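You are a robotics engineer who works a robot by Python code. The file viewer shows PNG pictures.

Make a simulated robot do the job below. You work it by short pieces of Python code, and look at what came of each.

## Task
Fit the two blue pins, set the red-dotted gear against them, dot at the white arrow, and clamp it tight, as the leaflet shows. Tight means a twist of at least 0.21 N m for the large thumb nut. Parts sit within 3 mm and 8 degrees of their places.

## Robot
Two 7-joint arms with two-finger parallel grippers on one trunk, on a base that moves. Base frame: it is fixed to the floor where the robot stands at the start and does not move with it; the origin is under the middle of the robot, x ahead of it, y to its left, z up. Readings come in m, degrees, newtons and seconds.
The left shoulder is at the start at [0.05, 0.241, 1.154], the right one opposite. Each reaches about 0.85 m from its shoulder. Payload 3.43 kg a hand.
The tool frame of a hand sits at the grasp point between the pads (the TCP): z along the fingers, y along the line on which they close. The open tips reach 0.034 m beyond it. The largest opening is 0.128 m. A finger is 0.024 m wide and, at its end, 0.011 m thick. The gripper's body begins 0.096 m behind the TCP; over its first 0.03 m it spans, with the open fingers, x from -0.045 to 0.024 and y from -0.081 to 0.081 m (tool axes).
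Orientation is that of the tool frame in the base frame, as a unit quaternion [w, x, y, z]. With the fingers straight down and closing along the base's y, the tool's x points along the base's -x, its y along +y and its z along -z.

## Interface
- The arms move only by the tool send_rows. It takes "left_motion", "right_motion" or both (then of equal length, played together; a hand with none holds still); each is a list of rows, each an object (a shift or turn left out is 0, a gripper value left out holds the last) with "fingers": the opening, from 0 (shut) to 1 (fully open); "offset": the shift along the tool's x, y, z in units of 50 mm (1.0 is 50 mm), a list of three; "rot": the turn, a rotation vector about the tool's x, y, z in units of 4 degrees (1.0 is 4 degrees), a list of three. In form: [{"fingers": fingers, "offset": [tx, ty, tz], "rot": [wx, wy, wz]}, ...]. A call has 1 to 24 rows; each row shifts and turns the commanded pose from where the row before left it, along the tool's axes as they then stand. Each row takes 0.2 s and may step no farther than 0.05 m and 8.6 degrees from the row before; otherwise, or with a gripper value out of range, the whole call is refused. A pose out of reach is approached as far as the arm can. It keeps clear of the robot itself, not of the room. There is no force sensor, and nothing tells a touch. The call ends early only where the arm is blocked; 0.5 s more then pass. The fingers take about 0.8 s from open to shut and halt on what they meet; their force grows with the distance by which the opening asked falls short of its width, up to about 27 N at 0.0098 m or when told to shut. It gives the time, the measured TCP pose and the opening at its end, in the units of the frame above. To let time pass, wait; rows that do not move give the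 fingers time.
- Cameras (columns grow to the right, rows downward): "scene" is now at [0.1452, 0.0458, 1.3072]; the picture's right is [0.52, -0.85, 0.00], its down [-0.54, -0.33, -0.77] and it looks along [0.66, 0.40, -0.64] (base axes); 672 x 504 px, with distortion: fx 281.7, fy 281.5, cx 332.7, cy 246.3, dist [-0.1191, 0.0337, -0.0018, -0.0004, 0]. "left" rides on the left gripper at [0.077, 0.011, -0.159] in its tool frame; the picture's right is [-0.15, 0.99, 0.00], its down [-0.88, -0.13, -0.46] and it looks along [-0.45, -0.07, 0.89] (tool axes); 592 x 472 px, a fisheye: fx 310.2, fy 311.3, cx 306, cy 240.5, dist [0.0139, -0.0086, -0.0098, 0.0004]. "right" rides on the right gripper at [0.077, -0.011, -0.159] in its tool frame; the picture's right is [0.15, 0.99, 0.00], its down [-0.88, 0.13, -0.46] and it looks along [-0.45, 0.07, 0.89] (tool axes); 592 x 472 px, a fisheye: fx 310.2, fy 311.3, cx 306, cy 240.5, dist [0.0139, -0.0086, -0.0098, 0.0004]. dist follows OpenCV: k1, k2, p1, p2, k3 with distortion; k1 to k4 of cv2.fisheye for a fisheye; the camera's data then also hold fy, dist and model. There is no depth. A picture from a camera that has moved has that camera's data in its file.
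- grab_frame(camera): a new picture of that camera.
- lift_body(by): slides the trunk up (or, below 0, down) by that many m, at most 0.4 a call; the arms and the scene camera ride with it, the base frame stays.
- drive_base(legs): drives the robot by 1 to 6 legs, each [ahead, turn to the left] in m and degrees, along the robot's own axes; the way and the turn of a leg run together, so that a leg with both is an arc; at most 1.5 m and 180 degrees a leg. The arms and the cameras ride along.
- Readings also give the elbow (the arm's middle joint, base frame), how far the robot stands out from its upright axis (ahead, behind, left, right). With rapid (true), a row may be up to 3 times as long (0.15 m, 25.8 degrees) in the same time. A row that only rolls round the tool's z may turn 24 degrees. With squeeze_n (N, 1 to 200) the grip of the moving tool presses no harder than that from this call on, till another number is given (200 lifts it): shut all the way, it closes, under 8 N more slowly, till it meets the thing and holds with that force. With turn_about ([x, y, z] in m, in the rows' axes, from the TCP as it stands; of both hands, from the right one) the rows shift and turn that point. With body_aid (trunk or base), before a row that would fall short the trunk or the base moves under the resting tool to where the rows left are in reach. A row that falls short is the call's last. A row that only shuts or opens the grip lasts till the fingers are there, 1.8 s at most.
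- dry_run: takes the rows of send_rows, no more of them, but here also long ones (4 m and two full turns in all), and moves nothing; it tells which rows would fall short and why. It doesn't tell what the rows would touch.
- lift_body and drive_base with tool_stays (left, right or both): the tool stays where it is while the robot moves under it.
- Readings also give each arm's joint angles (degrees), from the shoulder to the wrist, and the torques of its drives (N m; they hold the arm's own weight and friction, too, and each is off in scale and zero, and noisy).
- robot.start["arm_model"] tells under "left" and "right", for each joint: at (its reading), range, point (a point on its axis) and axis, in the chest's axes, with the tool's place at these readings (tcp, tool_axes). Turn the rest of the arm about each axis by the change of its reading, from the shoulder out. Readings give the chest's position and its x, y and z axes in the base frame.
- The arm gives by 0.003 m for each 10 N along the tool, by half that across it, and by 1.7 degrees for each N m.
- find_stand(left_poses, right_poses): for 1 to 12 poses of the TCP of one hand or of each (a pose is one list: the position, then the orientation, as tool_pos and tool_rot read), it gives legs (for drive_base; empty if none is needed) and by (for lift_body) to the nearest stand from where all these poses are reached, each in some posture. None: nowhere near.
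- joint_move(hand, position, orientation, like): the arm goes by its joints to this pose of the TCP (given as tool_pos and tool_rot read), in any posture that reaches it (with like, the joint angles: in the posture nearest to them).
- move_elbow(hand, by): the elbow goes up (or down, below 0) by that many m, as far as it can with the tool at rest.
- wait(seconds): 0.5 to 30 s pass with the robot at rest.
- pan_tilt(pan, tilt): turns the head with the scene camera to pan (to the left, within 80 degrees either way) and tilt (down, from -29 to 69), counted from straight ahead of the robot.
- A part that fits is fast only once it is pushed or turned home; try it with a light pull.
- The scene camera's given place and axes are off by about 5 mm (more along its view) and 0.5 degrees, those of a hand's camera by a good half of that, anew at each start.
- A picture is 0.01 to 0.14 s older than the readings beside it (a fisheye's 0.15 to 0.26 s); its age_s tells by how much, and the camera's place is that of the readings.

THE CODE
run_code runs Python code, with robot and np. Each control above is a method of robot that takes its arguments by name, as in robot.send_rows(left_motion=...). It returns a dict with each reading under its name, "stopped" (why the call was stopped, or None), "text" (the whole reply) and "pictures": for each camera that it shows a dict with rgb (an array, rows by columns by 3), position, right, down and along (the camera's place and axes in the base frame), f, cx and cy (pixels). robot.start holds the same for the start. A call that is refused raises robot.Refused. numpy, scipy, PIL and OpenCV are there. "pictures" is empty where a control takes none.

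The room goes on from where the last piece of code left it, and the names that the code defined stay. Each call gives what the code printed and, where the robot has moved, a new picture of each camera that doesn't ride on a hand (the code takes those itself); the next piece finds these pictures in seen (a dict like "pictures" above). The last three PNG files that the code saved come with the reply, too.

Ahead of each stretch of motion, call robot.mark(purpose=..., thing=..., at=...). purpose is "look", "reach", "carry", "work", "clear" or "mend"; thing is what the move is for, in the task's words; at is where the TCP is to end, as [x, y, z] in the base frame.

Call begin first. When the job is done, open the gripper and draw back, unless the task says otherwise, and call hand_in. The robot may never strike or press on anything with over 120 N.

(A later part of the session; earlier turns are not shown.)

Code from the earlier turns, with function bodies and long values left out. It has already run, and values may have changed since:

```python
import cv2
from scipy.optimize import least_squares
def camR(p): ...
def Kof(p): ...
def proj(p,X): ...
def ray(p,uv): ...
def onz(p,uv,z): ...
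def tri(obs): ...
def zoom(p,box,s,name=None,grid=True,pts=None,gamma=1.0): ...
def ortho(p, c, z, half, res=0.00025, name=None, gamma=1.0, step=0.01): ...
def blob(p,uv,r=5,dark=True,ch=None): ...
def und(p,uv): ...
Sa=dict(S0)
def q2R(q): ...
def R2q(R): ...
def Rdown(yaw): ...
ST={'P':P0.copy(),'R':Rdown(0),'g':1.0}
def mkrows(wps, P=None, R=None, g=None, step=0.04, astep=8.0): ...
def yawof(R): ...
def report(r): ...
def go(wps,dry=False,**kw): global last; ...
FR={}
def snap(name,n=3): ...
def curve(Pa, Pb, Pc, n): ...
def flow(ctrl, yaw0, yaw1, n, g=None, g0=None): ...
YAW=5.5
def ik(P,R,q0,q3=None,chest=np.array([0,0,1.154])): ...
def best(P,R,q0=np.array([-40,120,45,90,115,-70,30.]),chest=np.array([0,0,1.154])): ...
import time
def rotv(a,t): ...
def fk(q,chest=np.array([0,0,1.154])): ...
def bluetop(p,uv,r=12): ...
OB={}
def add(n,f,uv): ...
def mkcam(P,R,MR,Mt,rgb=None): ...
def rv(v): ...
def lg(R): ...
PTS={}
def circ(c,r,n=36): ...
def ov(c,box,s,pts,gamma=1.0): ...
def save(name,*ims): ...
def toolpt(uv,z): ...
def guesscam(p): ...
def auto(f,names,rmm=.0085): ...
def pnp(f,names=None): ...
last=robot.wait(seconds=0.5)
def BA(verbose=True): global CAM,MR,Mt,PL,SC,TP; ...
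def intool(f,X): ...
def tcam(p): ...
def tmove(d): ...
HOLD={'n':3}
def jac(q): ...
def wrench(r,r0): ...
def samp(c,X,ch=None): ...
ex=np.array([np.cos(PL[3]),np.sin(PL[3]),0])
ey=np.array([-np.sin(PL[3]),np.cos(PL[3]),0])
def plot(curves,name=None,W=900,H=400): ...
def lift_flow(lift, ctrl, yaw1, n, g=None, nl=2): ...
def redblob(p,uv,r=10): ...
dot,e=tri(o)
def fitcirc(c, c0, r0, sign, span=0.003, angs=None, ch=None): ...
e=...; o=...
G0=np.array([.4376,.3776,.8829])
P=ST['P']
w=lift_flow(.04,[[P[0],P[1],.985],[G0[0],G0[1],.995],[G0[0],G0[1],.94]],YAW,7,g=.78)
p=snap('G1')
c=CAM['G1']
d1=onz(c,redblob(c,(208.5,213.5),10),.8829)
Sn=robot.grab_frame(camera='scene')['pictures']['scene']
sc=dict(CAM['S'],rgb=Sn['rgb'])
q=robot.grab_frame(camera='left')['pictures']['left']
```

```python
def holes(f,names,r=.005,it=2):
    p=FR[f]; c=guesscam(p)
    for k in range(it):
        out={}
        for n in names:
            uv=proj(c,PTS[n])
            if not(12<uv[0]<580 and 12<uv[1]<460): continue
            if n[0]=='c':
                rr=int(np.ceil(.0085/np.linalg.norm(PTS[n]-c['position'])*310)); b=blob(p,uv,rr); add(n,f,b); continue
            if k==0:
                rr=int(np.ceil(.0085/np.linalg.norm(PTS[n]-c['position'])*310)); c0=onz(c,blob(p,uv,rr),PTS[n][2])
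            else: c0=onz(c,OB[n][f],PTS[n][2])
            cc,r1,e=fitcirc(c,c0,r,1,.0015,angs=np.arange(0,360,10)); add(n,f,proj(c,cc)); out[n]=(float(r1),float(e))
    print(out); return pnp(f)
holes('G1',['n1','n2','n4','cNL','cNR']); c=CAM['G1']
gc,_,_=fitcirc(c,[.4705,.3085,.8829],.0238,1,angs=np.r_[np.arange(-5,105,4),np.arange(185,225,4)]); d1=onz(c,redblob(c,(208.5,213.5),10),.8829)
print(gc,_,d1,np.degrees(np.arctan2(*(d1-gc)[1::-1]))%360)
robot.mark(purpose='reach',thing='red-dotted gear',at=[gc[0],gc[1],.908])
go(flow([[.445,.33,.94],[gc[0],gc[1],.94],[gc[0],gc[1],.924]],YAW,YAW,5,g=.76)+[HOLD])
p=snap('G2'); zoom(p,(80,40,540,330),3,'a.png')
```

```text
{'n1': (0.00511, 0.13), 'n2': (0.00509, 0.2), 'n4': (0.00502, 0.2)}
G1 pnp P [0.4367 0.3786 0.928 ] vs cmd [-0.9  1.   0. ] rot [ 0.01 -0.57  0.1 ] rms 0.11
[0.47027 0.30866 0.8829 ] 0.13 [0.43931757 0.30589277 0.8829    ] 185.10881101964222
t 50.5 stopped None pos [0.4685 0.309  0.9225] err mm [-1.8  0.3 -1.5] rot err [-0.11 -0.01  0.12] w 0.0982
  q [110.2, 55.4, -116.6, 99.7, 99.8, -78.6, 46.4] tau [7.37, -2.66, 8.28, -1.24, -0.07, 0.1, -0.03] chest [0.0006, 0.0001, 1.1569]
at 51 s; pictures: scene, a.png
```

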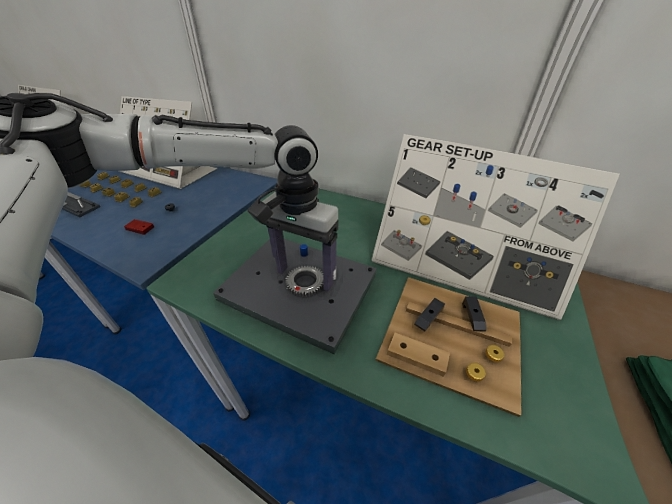

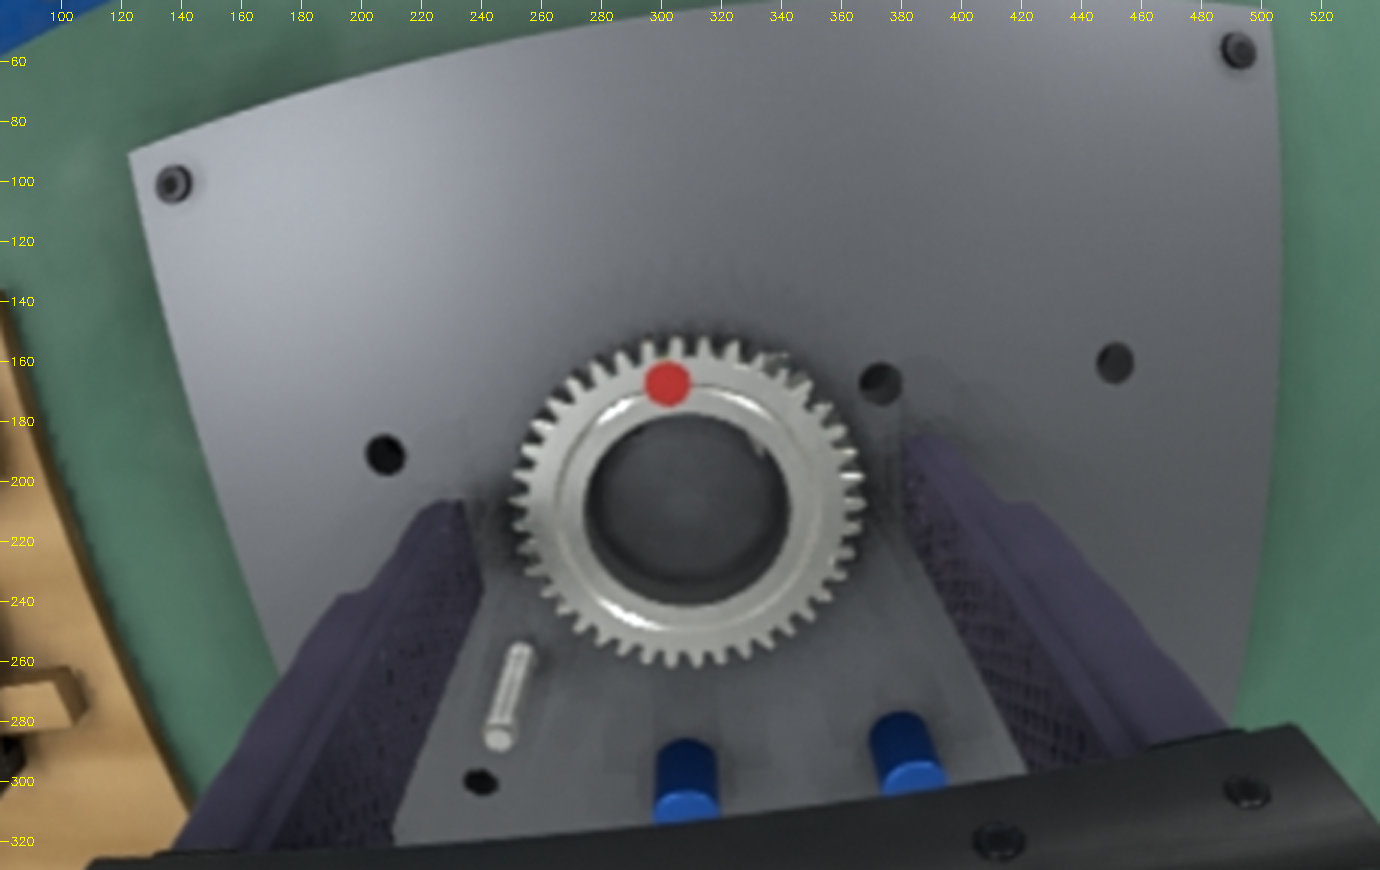

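```python
holes('G2',['n1','n2','n4','h4','cNL','cNR']); c=CAM['G2']
def gearpose(f,guess,z=.8829,angs=None):
    c=CAM[f]; gc,r,e=fitcirc(c,[guess[0],guess[1],z],.0238,1,angs=angs)
    d=onz(c,redblob(c,proj(c,gc-.031*ex),12),z); a=np.degrees(np.arctan2(*(d-gc)[1::-1]))%360
    rel=gc-(PL[:3]-.04*ex); print('gear',gc,r,e,'dot angle rel',round(a-180-np.degrees(PL[3]),2),'dot r',np.linalg.norm(d-gc).round(4),'rel to place mm',round(rel@ex*1000,2),round(rel@ey*1000,2)); return gc,a
gc,a=gearpose('G2',gc)
d=intool('G2',gc);print(d)
go([{'p':[gc[0]+.0008,gc[1]-.0002,.9085],'g':.72,'n':3},{'n':1}])
go([{'g':.5,'n':1}]);go([{'n':3}])
p=snap('G3');holes('G3',['n1','n2','n4','h4','cNL','cNR']);gc,a=gearpose('G3',gc);print(intool('G3',gc))
zoom(p,(150,100,480,330),4,'a.png');
```

```text
{'n1': (0.00514, 0.15), 'n2': (0.00515, 0.16), 'n4': (0.00508, 0.17), 'h4': (0.00498, 0.22)}
G2 pnp P [0.4682 0.3082 0.9227] vs cmd [-2.  -0.5 -1.3] rot [0.24 0.02 0.19] rms 0.08
gear [0.47031 0.30865 0.8829 ] 0.02379 0.11 dot angle rel -0.13 dot r 0.0308 rel to place mm -38.27 -18.93
[-2.09477846e-03  9.69088380e-05  3.98373655e-02]
t 51.4 stopped None pos [0.4712 0.309  0.908 ] err mm [ 0.1  0.5 -0.5] rot err [0.   0.   0.12] w 0.0918
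  q [108.3, 55.1, -116.9, 99.1, 98.7, -77.0, 46.2] tau [6.28, -2.67, 7.24, -1.82, -0.14, 0.18, -0.02] chest [0.0005, 0.0, 1.1569]
t 52.2 stopped None pos [0.4711 0.3088 0.9083] err mm [-0.   0.4 -0.2] rot err [-0.01  0.11  0.23] w 0.0817
  q [108.4, 55.0, -116.9, 99.1, 98.7, -77.0, 46.3] tau [6.5, -1.87, 7.11, -1.1, -0.15, 0.21, -0.07] chest [0.0004, 0.0, 1.1569]
t 52.9 stopped None pos [0.4712 0.3088 0.9083] err mm [ 0.1  0.4 -0.2] rot err [0.11 0.12 0.12] w 0.0817
  q [108.4, 55.0, -116.9, 99.1, 98.7, -77.1, 46.3] tau [6.53, -1.74, 7.17, -0.92, -0.09, 0.26, -0.09] chest [0.0004, 0.0, 1.1569]
{'n1': (0.00514, 0.13), 'n2': (0.00522, 0.13), 'n4': (0.00518, 0.18), 'h4': (0.00489, 0.17)}
G3 pnp P [0.4703 0.3088 0.9085] vs cmd [-0.8  0.3 -0. ] rot [ 0.43 -0.03  0.13] rms 0.13
gear [0.47039 0.30903 0.8829 ] 0.02384 0.1 dot angle rel -0.05 dot r 0.0309 rel to place mm -38.16 -18.56
[-1.16767623e-04  3.28968144e-05  2.55544980e-02]
at 53 s; pictures: scene, a.png
```

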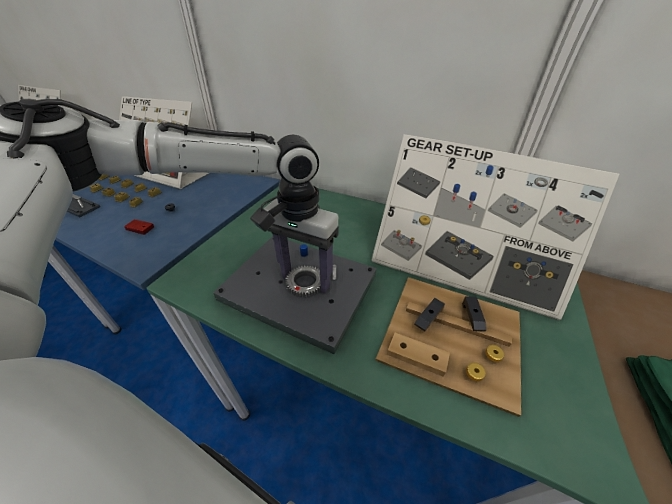

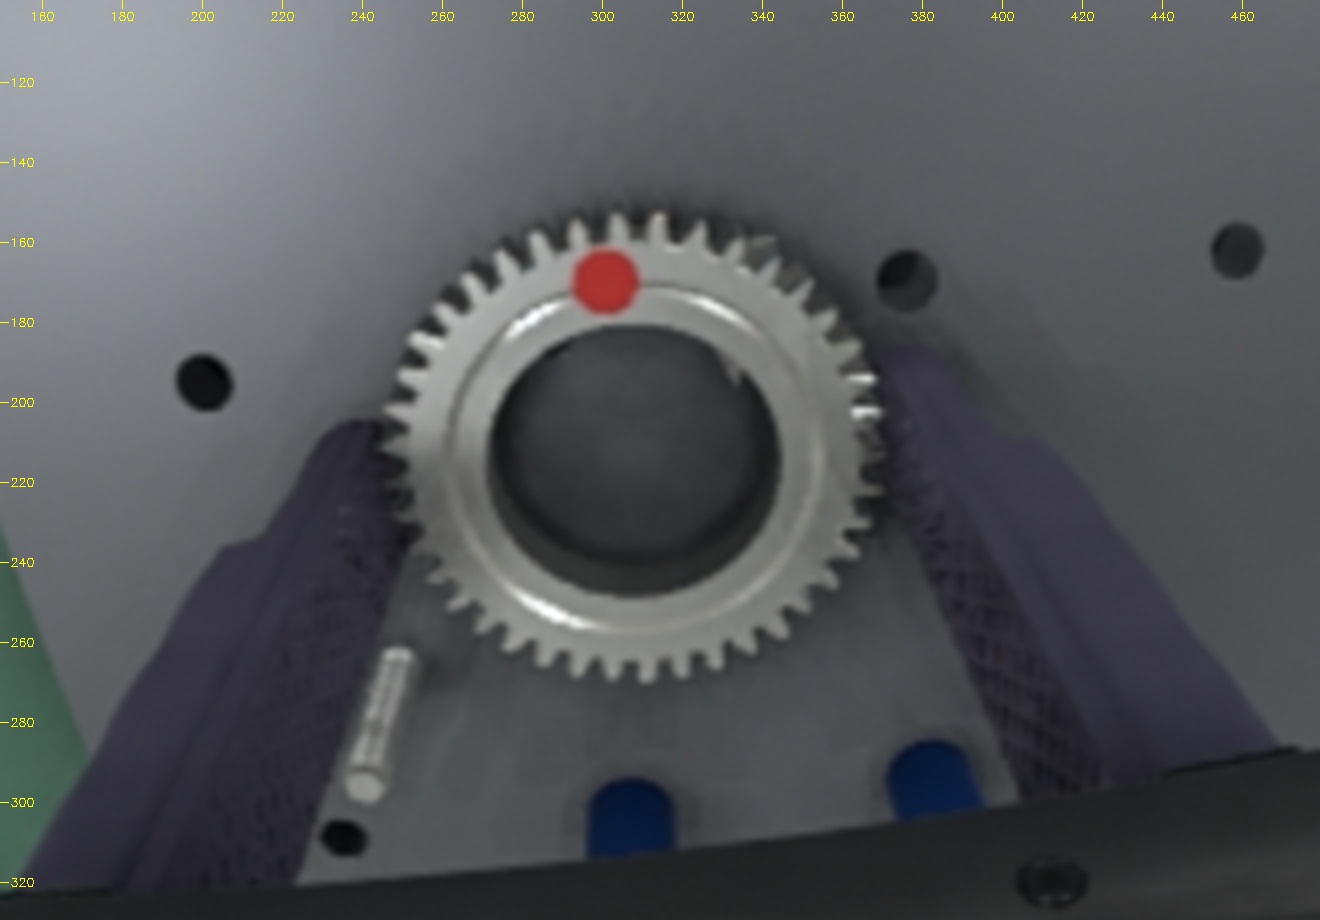

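```python
ez=np.array([0,0,1.]);P=ST['P'].copy(); Pg=P+.0186*ey+.0382*ex
robot.mark(purpose='carry',thing='red-dotted gear',at=[float(x) for x in Pg])
sv=dict(ST); ST['P']=P+.005*ez
w=[{'p':P+.005*ez,'n':1}]+flow([P+.0186*ey+.002*ex+.006*ez,P+.0186*ey+.02*ex+.006*ez,Pg-.003*ex+.003*ez],YAW,YAW,6); ST.update(sv)
go(w+[{'p':Pg-.003*ex-.0003*ez,'n':2},HOLD])
p=snap('G4');holes('G4',['n1','n2','n3','n4','h4','h1']);gc,a=gearpose('G4',PL[:3]-.043*ex);print(intool('G4',gc))
zoom(p,(150,100,480,330),4,'a.png');
```

```text
t 55.4 stopped None pos [0.5048 0.3289 0.9077] err mm [ 0.4 -1.3 -0.5] rot err [0.23 0.01 0.23] w 0.0817
  q [108.1, 51.8, -117.8, 88.9, 101.6, -77.1, 38.8] tau [8.43, -2.8, 8.18, -1.87, -0.02, -0.08, -0.06] chest [0.001, -0.0003, 1.152]
{'n1': (0.00519, 0.17), 'n2': (0.0052, 0.12), 'n3': (0.00516, 0.14), 'n4': (0.00503, 0.14), 'h4': (0.0056, 0.26), 'h1': (0.00545, 0.49)}
G4 pnp P [0.5041 0.3271 0.9067] vs cmd [-0.3 -3.2 -1.5] rot [ 0.77  0.3  -2.15] rms 5.26
gear [0.50332 0.32751 0.8829 ] 0.02355 0.13 dot angle rel -2.24 dot r 0.0305 rel to place mm -3.66 -3.2
[0.00067738 0.00016709 0.02377527]
at 55 s; pictures: scene, a.png
```

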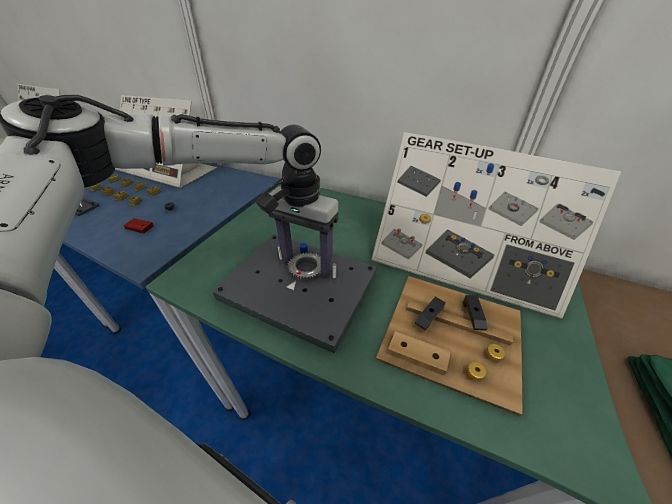

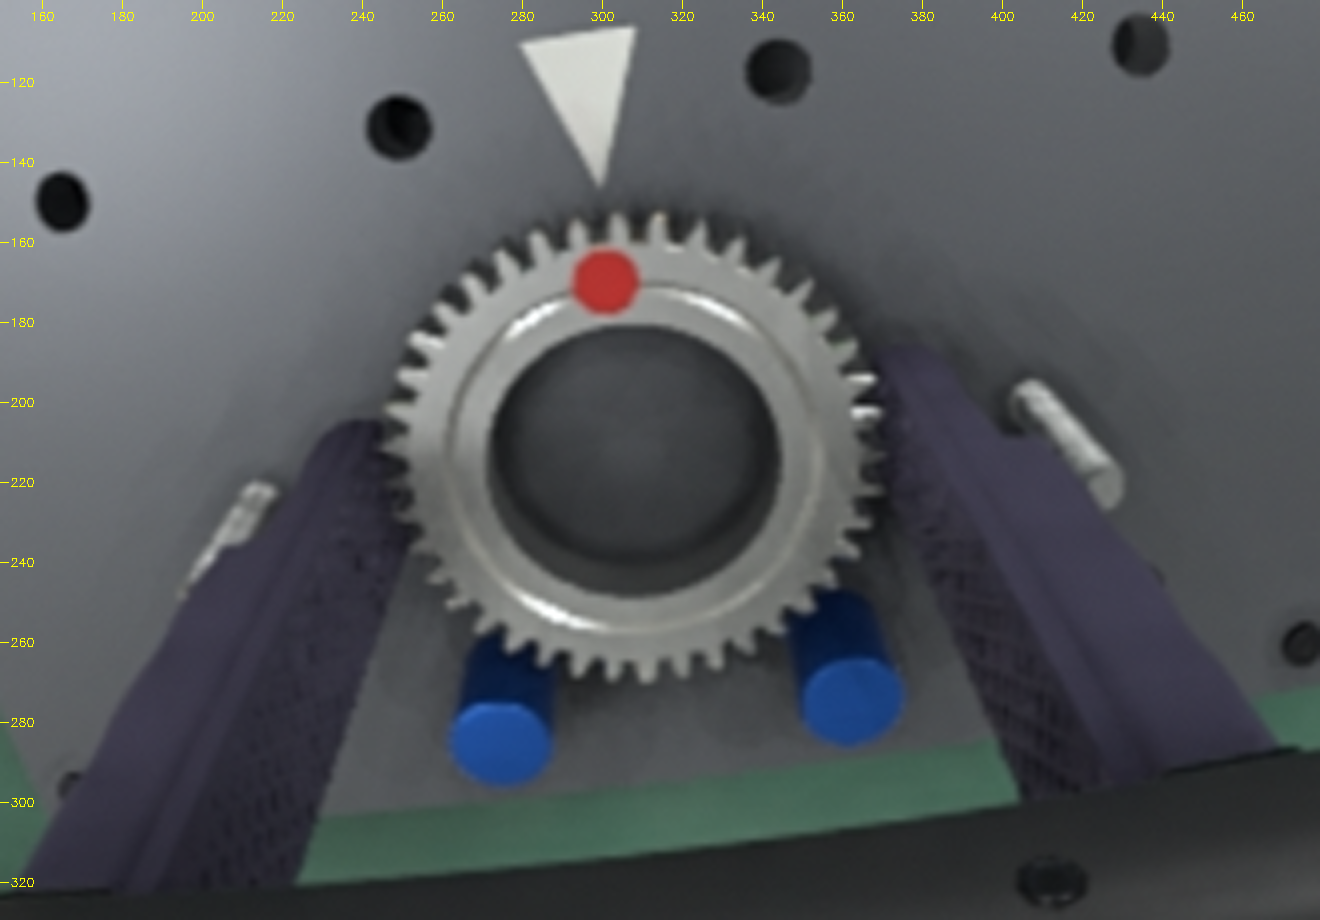

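```python
for n in('h1','h4'): OB[n].pop('G4')
holes('G4',['n1','n2','n3','n4','cFL']);gc,a=gearpose('G4',PL[:3]-.043*ex);print(intool('G4',gc))
for n,h_ in(('h2','P2'),('h3','P3')): 
    c=CAM['G4'];print(n,((onz(c,bluetop(c,proj(c,PTS[n]+.0229*ez),16),PL[2]+.0229)-PTS[n])*1000).round(2))
```

```text
{'n1': (0.00519, 0.17), 'n2': (0.0052, 0.12), 'n3': (0.00516, 0.14), 'n4': (0.00503, 0.14)}
G4 pnp P [0.5046 0.3298 0.9087] vs cmd [ 0.1 -0.4  0.5] rot [ 0.08 -0.15  0.06] rms 0.06
gear [0.50485 0.32989 0.8829 ] 0.02386 0.1 dot angle rel -0.13 dot r 0.0309 rel to place mm -1.92 -0.98
[-1.98301034e-04  7.38650475e-06  2.57781719e-02]
h2 [ 0.83  0.42 22.9 ]
h3 [ 0.72 -0.16 22.9 ]
at 55 s; pictures: none, as the robot has not moved
```

```python
freeG=last
robot.mark(purpose='work',thing='red-dotted gear',at=[.5067,.331,.908])
go([{'p':ST['P']+.0038*ex+.0009*ey,'n':3},HOLD]); print(wrench(last,freeG))
p=snap('G5');p['contact']=True;holes('G5',['n1','n2','n3','n4','cFL']);gc,a=gearpose('G5',PL[:3]-.04*ex);print(intool('G5',gc))
for n in('h2','h3'): 
    c=CAM['G5'];print(n,((onz(c,bluetop(c,proj(c,PTS[n]+.0229*ez),16),PL[2]+.0229)-PTS[n])*1000).round(2))
ortho(c,(.51,.331),.8829,(.06,.06),.00015,'a.png');
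```

```text
t 56.7 stopped None pos [0.508  0.3306 0.9088] err mm [-0.1 -0.9  0.6] rot err [0.11 0.12 0.23] w 0.0817
  q [107.8, 51.4, -117.6, 87.8, 101.8, -77.2, 38.1] tau [8.52, -2.31, 8.2, -2.12, -0.63, 0.32, 0.0] chest [0.0007, -0.0004, 1.152]
[ 2.6  0.9 -1.5]
{'n1': (0.00524, 0.13), 'n2': (0.0053, 0.09), 'n3': (0.00515, 0.16), 'n4': (0.00518, 0.13)}
G5 pnp P [0.5073 0.3316 0.9087] vs cmd [-0.8  0.1  0.5] rot [ 0.02 -0.08  0.08] rms 0.06
gear [0.50759 0.33155 0.8829 ] 0.02389 0.1 dot angle rel -0.21 dot r 0.0309 rel to place mm 0.97 0.42
[-2.11111322e-04 -4.03120453e-05  2.58037563e-02]
h2 [ 1.04  0.51 22.9 ]
h3 [ 0.62 -0.06 22.9 ]
at 57 s; pictures: scene, a.png
```

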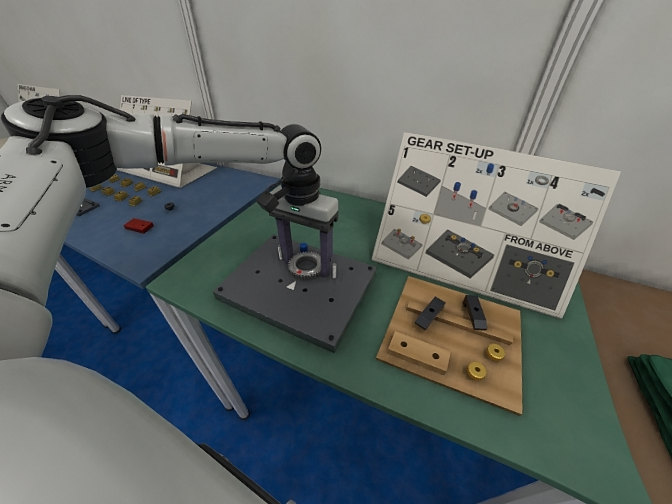

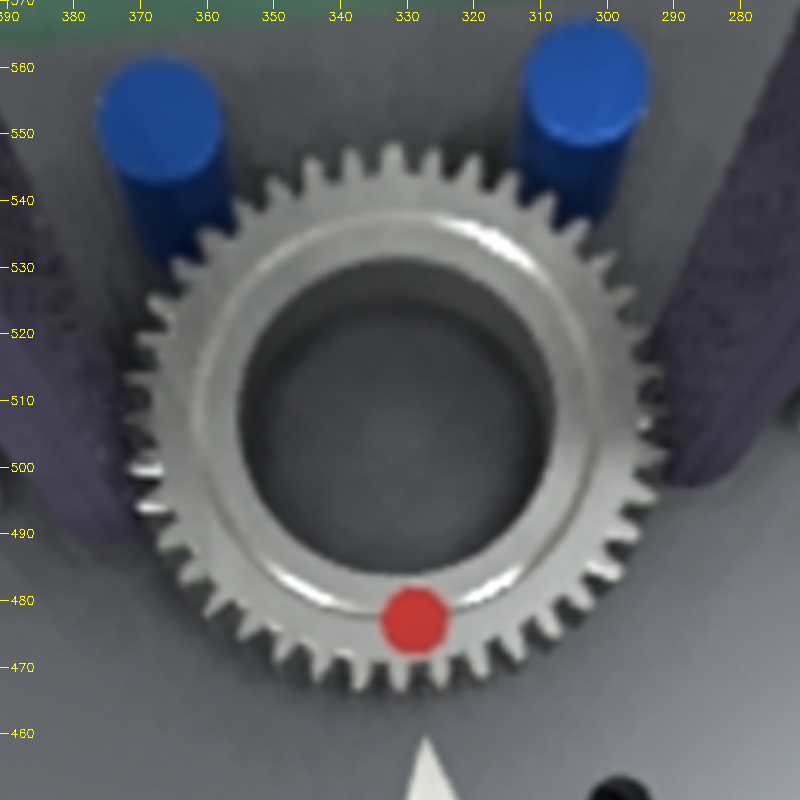

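```python
save('a.png',*[ortho(CAM[f],(.55,.02),.8787,(.075,.085),.00025,gamma=.6) for f in('B1','L0')])
save('b.png',ortho(CAM['A2'],(.55,.02),.8787,(.075,.085),.00025,gamma=.6),ortho(dict(CAM['S'],rgb=Sa['rgb']),(.55,.02),.8787,(.075,.085),.00025,gamma=.6))
save('c.png',zoom(FR['B1'],(100,200,240,310),9,gamma=.55))
```

```text
at 57 s; pictures: a.png, b.png, c.png
```

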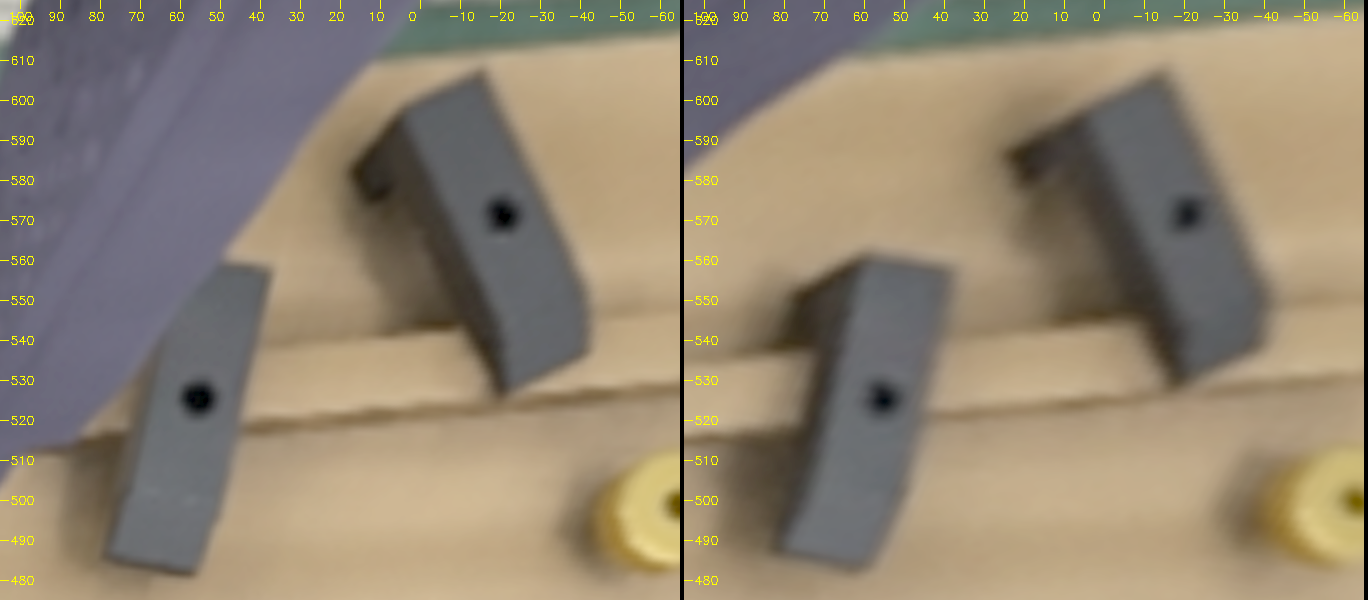

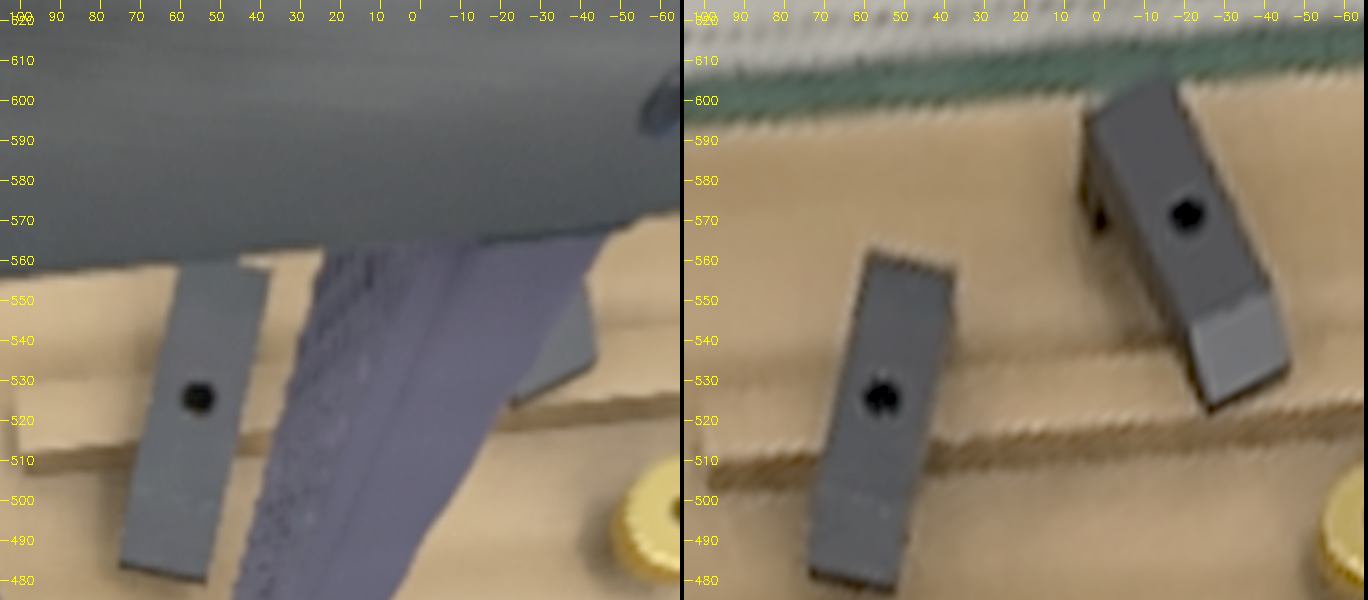

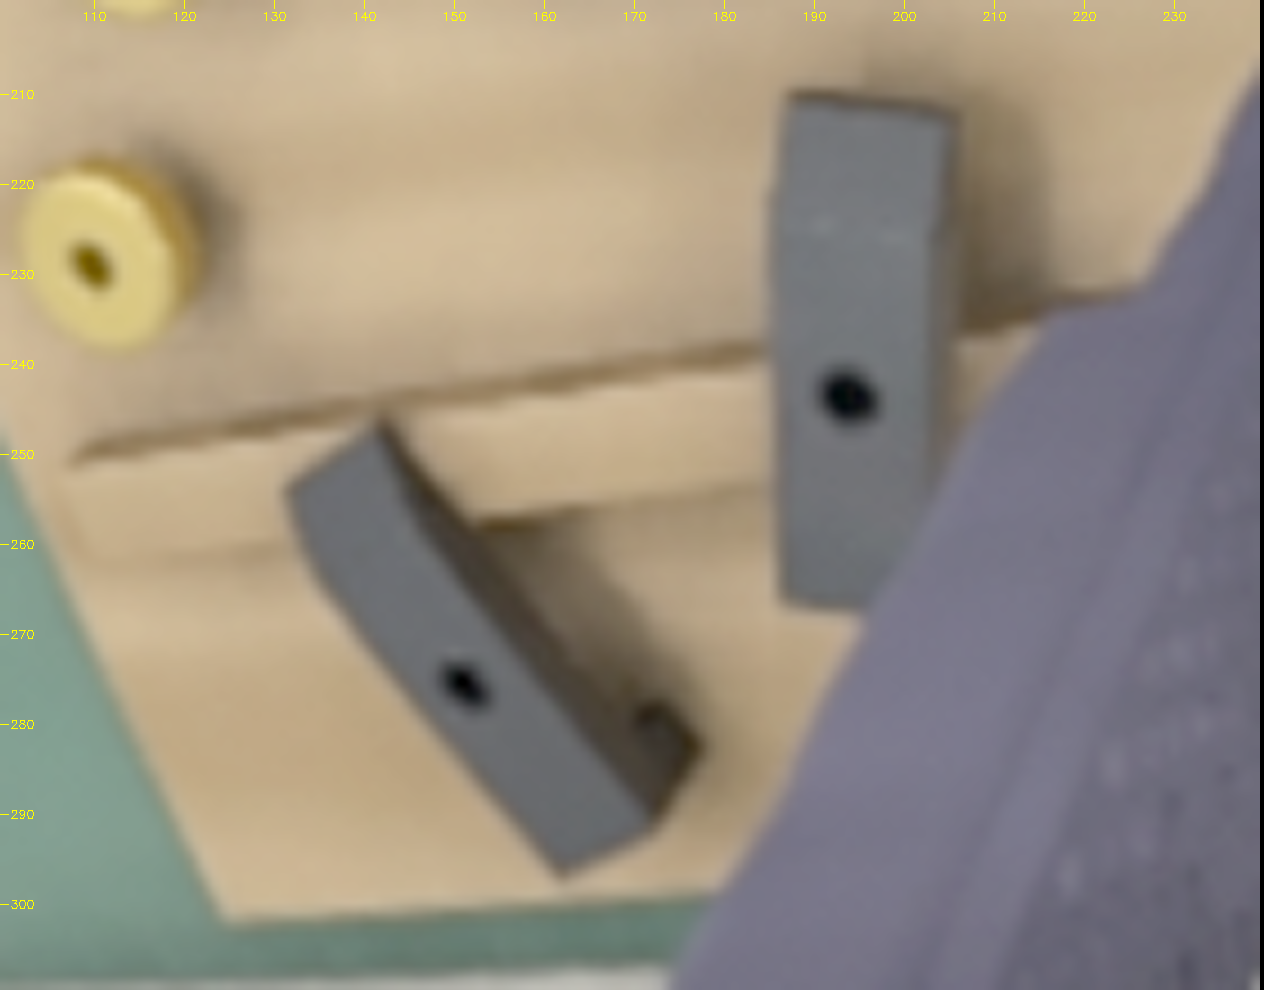

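```python
robot.mark(purpose='clear',thing='red-dotted gear',at=[.507,.331,.955])
go([{'p':ST['P']-.0005*ex,'g':.715,'n':1},{'n':1}])
ca=PTS['clA']; yA=-11.0
robot.mark(purpose='reach',thing='first clamp',at=[ca[0],ca[1],.905])
P=ST['P']
w=lift_flow(.045,[[P[0],P[1],1.01],[ca[0],ca[1],1.01],[ca[0],ca[1],.935]],yA,10,g=.31)
go(w,dry=True)
go(w+[{'p':[ca[0],ca[1],.925],'n':2},HOLD])
p=snap('K1'); zoom(p,(100,40,500,330),3,'a.png',gamma=.7)
```

```text
t 57.7 stopped None pos [0.508  0.3331 0.9083] err mm [0.4 1.7 0.1] rot err [0.11 0.01 0.23] w 0.0916
  q [107.6, 51.4, -117.6, 87.6, 101.8, -77.1, 37.9] tau [7.67, -1.88, 7.37, -1.4, -0.08, 0.03, 0.01] chest [0.0008, -0.0004, 1.152]
12 every row is in reach
t 61.2 stopped None pos [0.5269 0.0551 0.9248] err mm [ 1.5 -0.3 -0.2] rot err [-0.11  0.01 -0.02] w 0.0398
  q [104.2, 12.6, -111.0, 73.8, 108.8, -77.2, 45.5] tau [9.93, 0.98, 7.41, -1.76, -0.1, 0.04, -0.03] chest [0.0002, 0.0014, 1.1523]
at 61 s; pictures: scene, a.png
```

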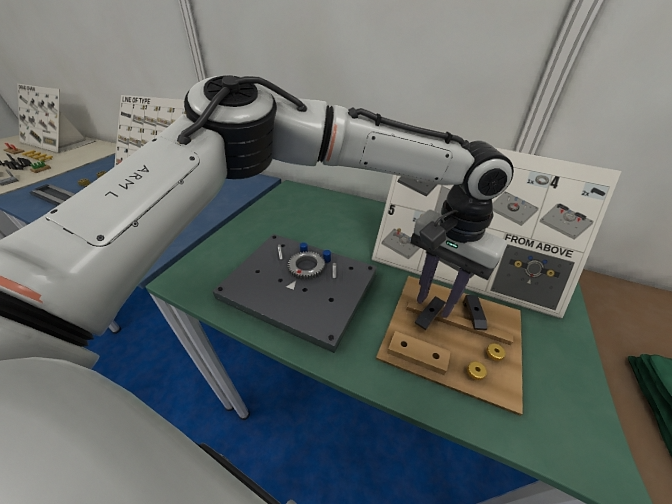

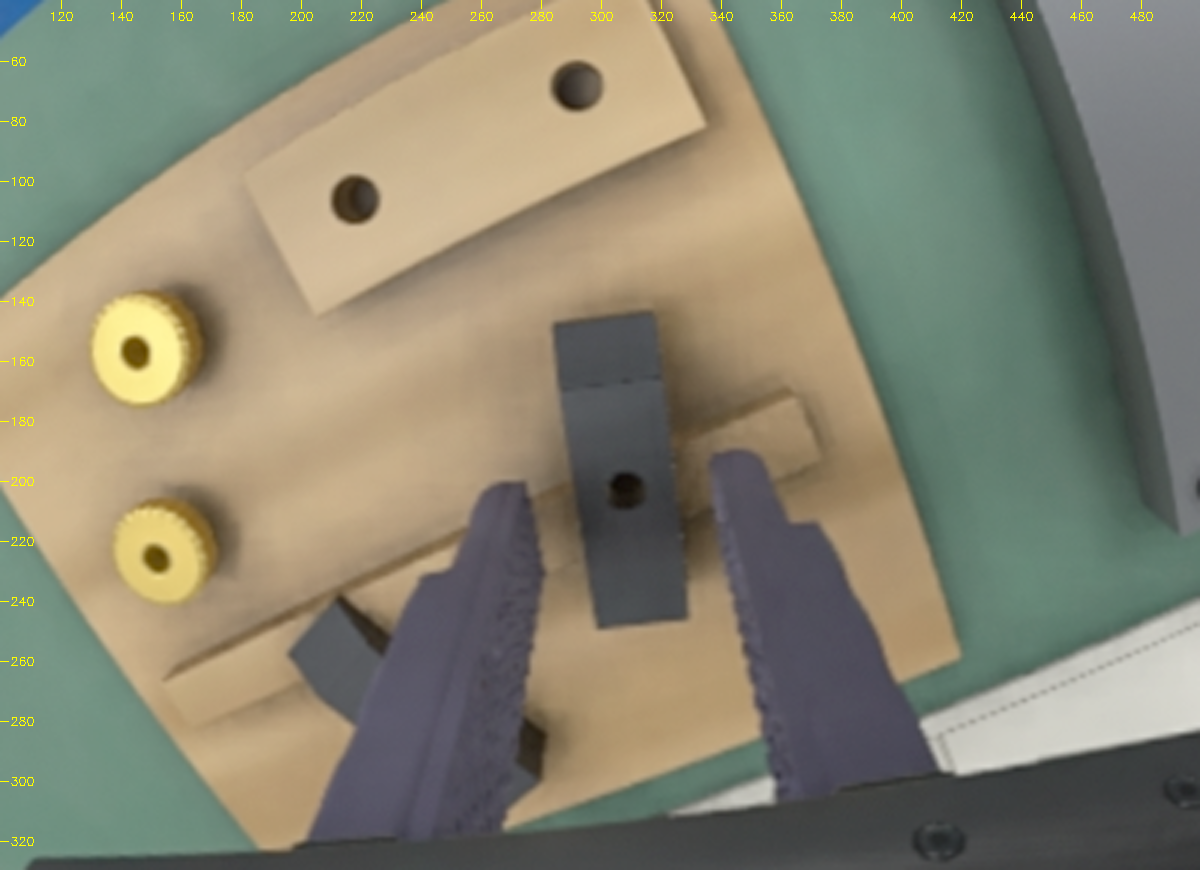

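```python
add('nutA','K1',blob(p,(145,157),8));add('nutB','K1',blob(p,(151.5,225.5),7))
c=guesscam(p)
cc,r_,e=fitcirc(c,onz(c,(308,203),.8789),.0043,1,.0015);print(cc,r_,e);add('clA','K1',proj(c,cc))
for n,uv in(('bhA',(291.8,68)),('bhB',(218,105.7))):
    cc,r_,e=fitcirc(c,onz(c,uv,.8704),.0055,1,.0015);print(cc,r_,e);add(n,'K1',proj(c,cc))
for f in('C1','C2'):
    c2=CAM[f]; 
    if f=='C1': cc,r_,e=fitcirc(c2,[.4348,.0764,.8704],.0055,1,.0015);print(cc,r_,e);add('bhA',f,proj(c2,cc))
auto('K1',['n4','h4'])
keep=['L0','A1','B1','A2','A5','H1','H2','H4','C1','C2','D1','D2','G1','G2','G4','K1']
for n in OB:
    for f in list(OB[n]):
        if f not in keep+['S']: OB[n].pop(f)
OB.pop('bhB')
t0=time.time();BA();print(time.time()-t0)
print(intool('K1',PTS['clA']))
print(tri([(CAM['K1'],(363,171)),(CAM['A2'],(338,272.5)),(CAM['A1'],(290.5,232)),(CAM['L0'],(145.5,223.3))]))
save('a.png',ortho(CAM['K1'],(.525,.06),.8789,(.05,.05),.00015,gamma=.6),zoom(p,(335,155,385,205),10))
```

```text
[0.52575 0.05596 0.8789 ] 0.00453 0.19
[0.43526 0.07614 0.8704 ] 0.00577 0.13
[0.44047 0.02052 0.8704 ] 0.00578 0.13
[0.43525 0.07652 0.8704 ] 0.00571 0.18
K1 {'n4': [-0.4, 0.1], 'h4': [-0.3, -0.1]}
A1 rms 0.07 {}; B1 rms 0.08 {}; L0 rms 0.08 {}; A2 rms 0.09 {}; A5 rms 0.06 {}; H1 rms 0.04 {}; H2 rms 0.04 {}; H4 rms 0.03 {}; C1 rms 0.10 {}; C2 rms 0.04 {}; D1 rms 0.05 {}; D2 rms 0.04 {}; G1 rms 0.13 {}; G2 rms 0.10 {}; G4 rms 0.07 {}; K1 rms 0.12 {}; S rms 0.09 {}; 
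fing [[-0.5, -0.5], [-0.0, -0.1], [-0.1, 0.1], [0.1, -0.1], [0.8, -0.1], [0.1, 0.2], [-0.3, 0.4]] [-4.04905262e-04 -6.45349952e-05]
mount [0.01 0.21 0.02] [ 0.0762  0.0108 -0.1582] plate [0.5468 0.3348 0.8706] 5.29 [ 0.001  -0.0013]
B1 dev cmd [ 0.4 -0.6 -0.2] [-0.36 -0.03 -0.  ] dev meas [ 1.1 -0.9 -0.3]
L0 dev cmd [0.3 0.8 0.8] [ 0.02 -0.05 -0.07] dev meas [0.3 0.8 0.8]
A2 dev cmd [ 0.2 -1.   0. ] [-0.06 -0.13  0.02] dev meas [-0.6 -0.2 -0.7]
A5 dev cmd [-0.6  1.2  1.1] [-0.07 -0.    0.09] dev meas [-0.7 -0.1  0.4]
H1 dev cmd [-1.3 -0.7  4.9] [-0.03  0.06  0.07] dev meas [-0.7 -1.   6.6]
H2 dev cmd [-0.8  0.1 -1.7] [-0.02  0.01  0.09] dev meas [ 0.  -0.1 -0. ]
H4 dev cmd [-0.5  0.1  1.2] [-0.04 -0.    0.1 ] dev meas [ 0.5 -1.   0. ]
C1 dev cmd [ 0.7  0.5 -2.4] [0.14 0.08 0.08] dev meas [0.3 0.  0. ]
C2 dev cmd [-1.3 -0.   0.6] [0.07 0.09 0.04] dev meas [ 0.6  2.  -0.6]
D1 dev cmd [-0.7 -0.3 -2. ] [0.01 0.09 0.04] dev meas [-0.2 -0.5  0. ]
D2 dev cmd [-0.8 -0.3 -1.7] [-0.01  0.09  0.07] dev meas [-0.3 -0.1  0.7]
G1 dev cmd [-0.4  1.  -0.1] [ 0.02 -0.14  0.06] dev meas [-0.   0.4 -0.8]
G2 dev cmd [-1.9 -0.2 -1.3] [0.01 0.05 0.13] dev meas [-0.1 -0.5  0.2]
G4 dev cmd [ 0.4 -0.4  0.2] [ 0.09 -0.02  0.03] dev meas [0.  0.9 0.7]
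K1 dev cmd [ 1.3 -0.8  0. ] [-0.03 -0.01 -0.1 ] dev meas [-0.2 -0.5  0.2]
{'cNL': [0.3582, 0.4461, 0.8712], 'cNR': [0.3817, 0.1909, 0.8716], 'cFL': [0.5532, 0.4642, 0.8714], 'pinA': [0.4348, 0.0762, 0.8939], 'pinB': [0.4401, 0.0202, 0.8932], 'nutA': [0.45, -0.0481, 0.8711], 'nutB': [0.502, -0.0719, 0.8711], 'clA': [0.5255, 0.0554, 0.879], 'clB': [0.5717, -0.0213, 0.8784], 'bhA': [0.4351, 0.076, 0.8711], 'h1': [0.5385, 0.4245, 0.8706], 'h2': [0.544, 0.3647, 0.8706], 'h3': [0.5496, 0.3049, 0.8706], 'h4': [0.5551, 0.245, 0.8706], 'n2': [0.4445, 0.3554, 0.8706], 'n3': [0.45, 0.2956, 0.8706], 'n4': [0.4556, 0.2358, 0.8706], 'n1': [0.4389, 0.4152, 0.8706]}
28.363435745239258
[0.00130932 0.00048664 0.04602456]
(array([0.52173201, 0.10012765, 0.86403894]), [array([1.2, 1.8]), array([0.3, 0.4]), array([-0.6, -1.5]), array([-0.1, -0. ])])
at 61 s; pictures: a.png
```

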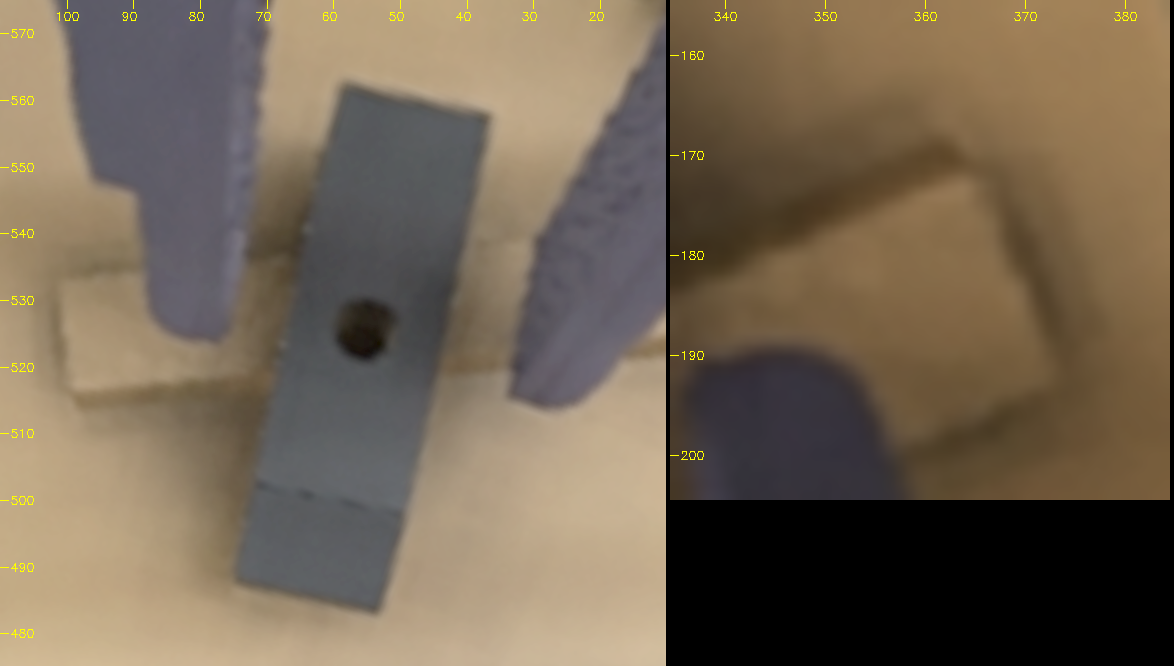

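```python
yA=-12.2
go([{'p':tmove([.0008,.0004,.0205]),'R':Rdown(yA),'g':.25,'n':3},{'n':1}])
go([{'g':0,'n':1}]);go([{'n':3}])
def boardpnp(f,names=('nutA','nutB','bhA'),extra=('n4',)):
    p=FR[f];c=guesscam(p)
    for n in names:
        uv=proj(c,PTS[n])
        if n[0]=='n': add(n,f,blob(p,blob(p,uv,8),8))
        else:
            cc,r_,e=fitcirc(c,PTS[n],.0057,1,.0025);add(n,f,proj(c,cc))
    auto(f,extra); return pnp(f)
p=snap('K2'); boardpnp('K2',extra=('n4','h4')); c=CAM['K2']
cc,r_,e=fitcirc(c,PTS['clA'],.0045,1,.002);print(cc,r_,e,intool('K2',cc))
save('a.png',zoom(p,(230,130,390,300),5,gamma=.6,pts=proj(c,circ(cc,r_,12))))
```

```text
t 62.4 stopped None pos [0.5249 0.0563 0.9041] err mm [ 0.2  0.3 -0.4] rot err [-0.24 -0.09  0.27] w 0.032
  q [102.1, 12.8, -111.5, 74.5, 107.0, -75.4, 45.2] tau [9.82, 0.69, 7.42, -1.93, -0.08, 0.01, -0.02] chest [0.0002, 0.0014, 1.1523]
t 63.2 stopped None pos [0.525  0.0563 0.9042] err mm [ 0.3  0.3 -0.3] rot err [-0.24 -0.09  0.27] w 0.0237
  q [102.1, 12.8, -111.5, 74.5, 107.0, -75.4, 45.2] tau [10.01, -0.05, 6.83, -2.2, -0.1, -0.12, 0.03] chest [0.0002, 0.0014, 1.1523]
t 63.9 stopped None pos [0.525  0.0562 0.9042] err mm [ 0.3  0.2 -0.3] rot err [-0.13 -0.1   0.27] w 0.0238
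  q [102.1, 12.8, -111.5, 74.4, 107.0, -75.4, 45.2] tau [9.74, 0.39, 7.22, -2.05, -0.09, -0.03, -0.04] chest [0.0002, 0.0014, 1.1523]
K2 {'n4': [-0.2, -1.0], 'h4': [0.4, -1.2]}
K2 pnp P [0.5252 0.0555 0.9043] vs cmd [ 0.5 -0.5 -0.2] rot [-0.03 -0.02  0.08] rms 0.08
[0.52577 0.05497 0.879  ] 0.00486 0.23 [-0.00069495 -0.00037195  0.02525088]
at 64 s; pictures: scene, a.png
```

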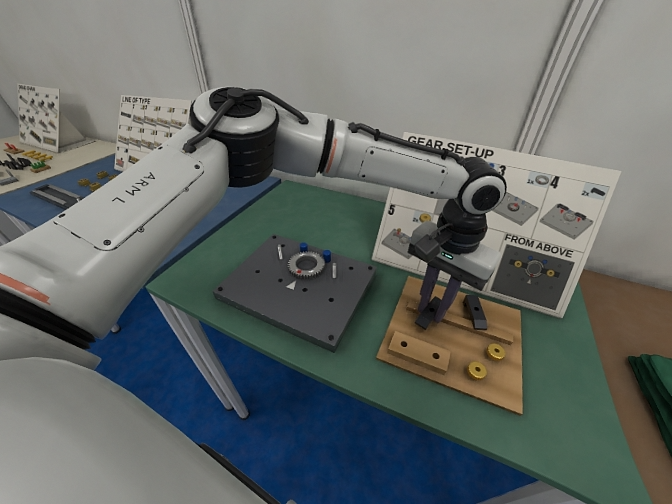

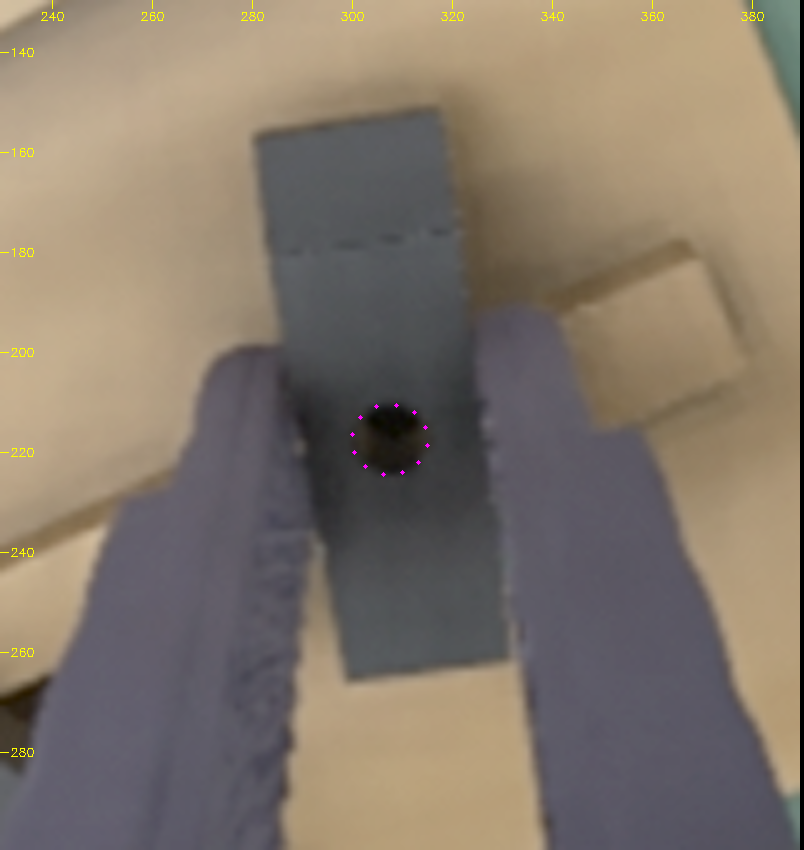

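```python
ez=np.array([0,0,1.]);ex=np.array([np.cos(PL[3]),np.sin(PL[3]),0]);ey=np.array([-np.sin(PL[3]),np.cos(PL[3]),0])
for k,c0 in(('sL',[.5003,.3989,.909]),('sR',[.513,.2633,.909])):
    o=[]
    for f in('H2','D1','H4','D2'):
        cc,_,_=fitcirc(CAM[f],c0,.003,-1,.0015,angs=np.arange(0,360,10)); o.append((CAM[f],proj(CAM[f],cc))); add(k,f,o[-1][1])
    X,e=tri(o);print(k,X.round(4),np.array(e).tolist());PTS[k]=X
clT=np.array([-.0007,-.0002,.0253]); yR=np.degrees(PL[3])-90
t_=PTS['sR']-Rdown(yR)@clT
robot.mark(purpose='carry',thing='first clamp',at=[t_[0],t_[1],.92])
P=ST['P']
w=lift_flow(.025,[[P[0],P[1],1.01],[t_[0],t_[1],1.03],[t_[0],t_[1],.965]],yR,11)+[{'p':[t_[0],t_[1],.956],'n':2},HOLD]
go(w,dry=True)
```

```text
sL [0.5006 0.3991 0.9086] [[0.1, -0.4], [0.0, 0.3], [-0.1, -0.0], [-0.0, 0.1]]
sR [0.5131 0.2634 0.9089] [[0.0, -0.0], [0.2, 0.2], [-0.1, -0.1], [-0.2, -0.1]]
18 every row is in reach
at 64 s; pictures: scene
```

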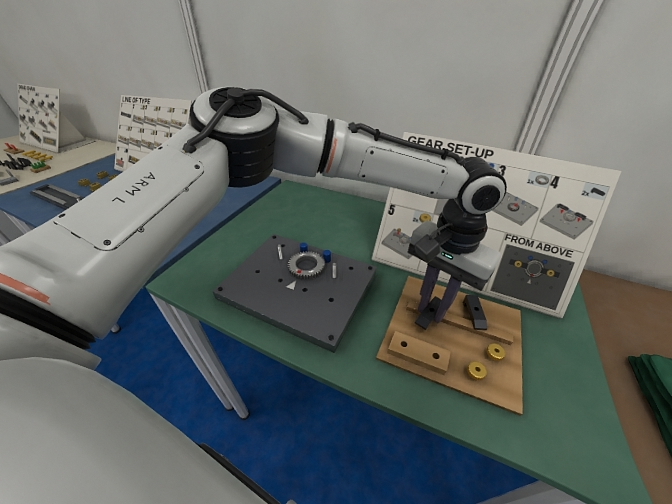

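```python
go(w)
p=snap('K3'); zoom(p,(100,20,520,330),3,'a.png',gamma=.7)
```

```text
t 67.6 stopped None pos [0.5131 0.2661 0.9562] err mm [-0.2  2.   0.2] rot err [ 0.08 -0.08  0.06] w 0.0238
  q [106.3, 45.0, -107.0, 88.3, 101.4, -85.0, -43.5] tau [9.47, -2.14, 8.95, -1.55, -0.09, 0.01, -0.03] chest [0.0004, -0.0008, 1.1539]
at 68 s; pictures: scene, a.png
```

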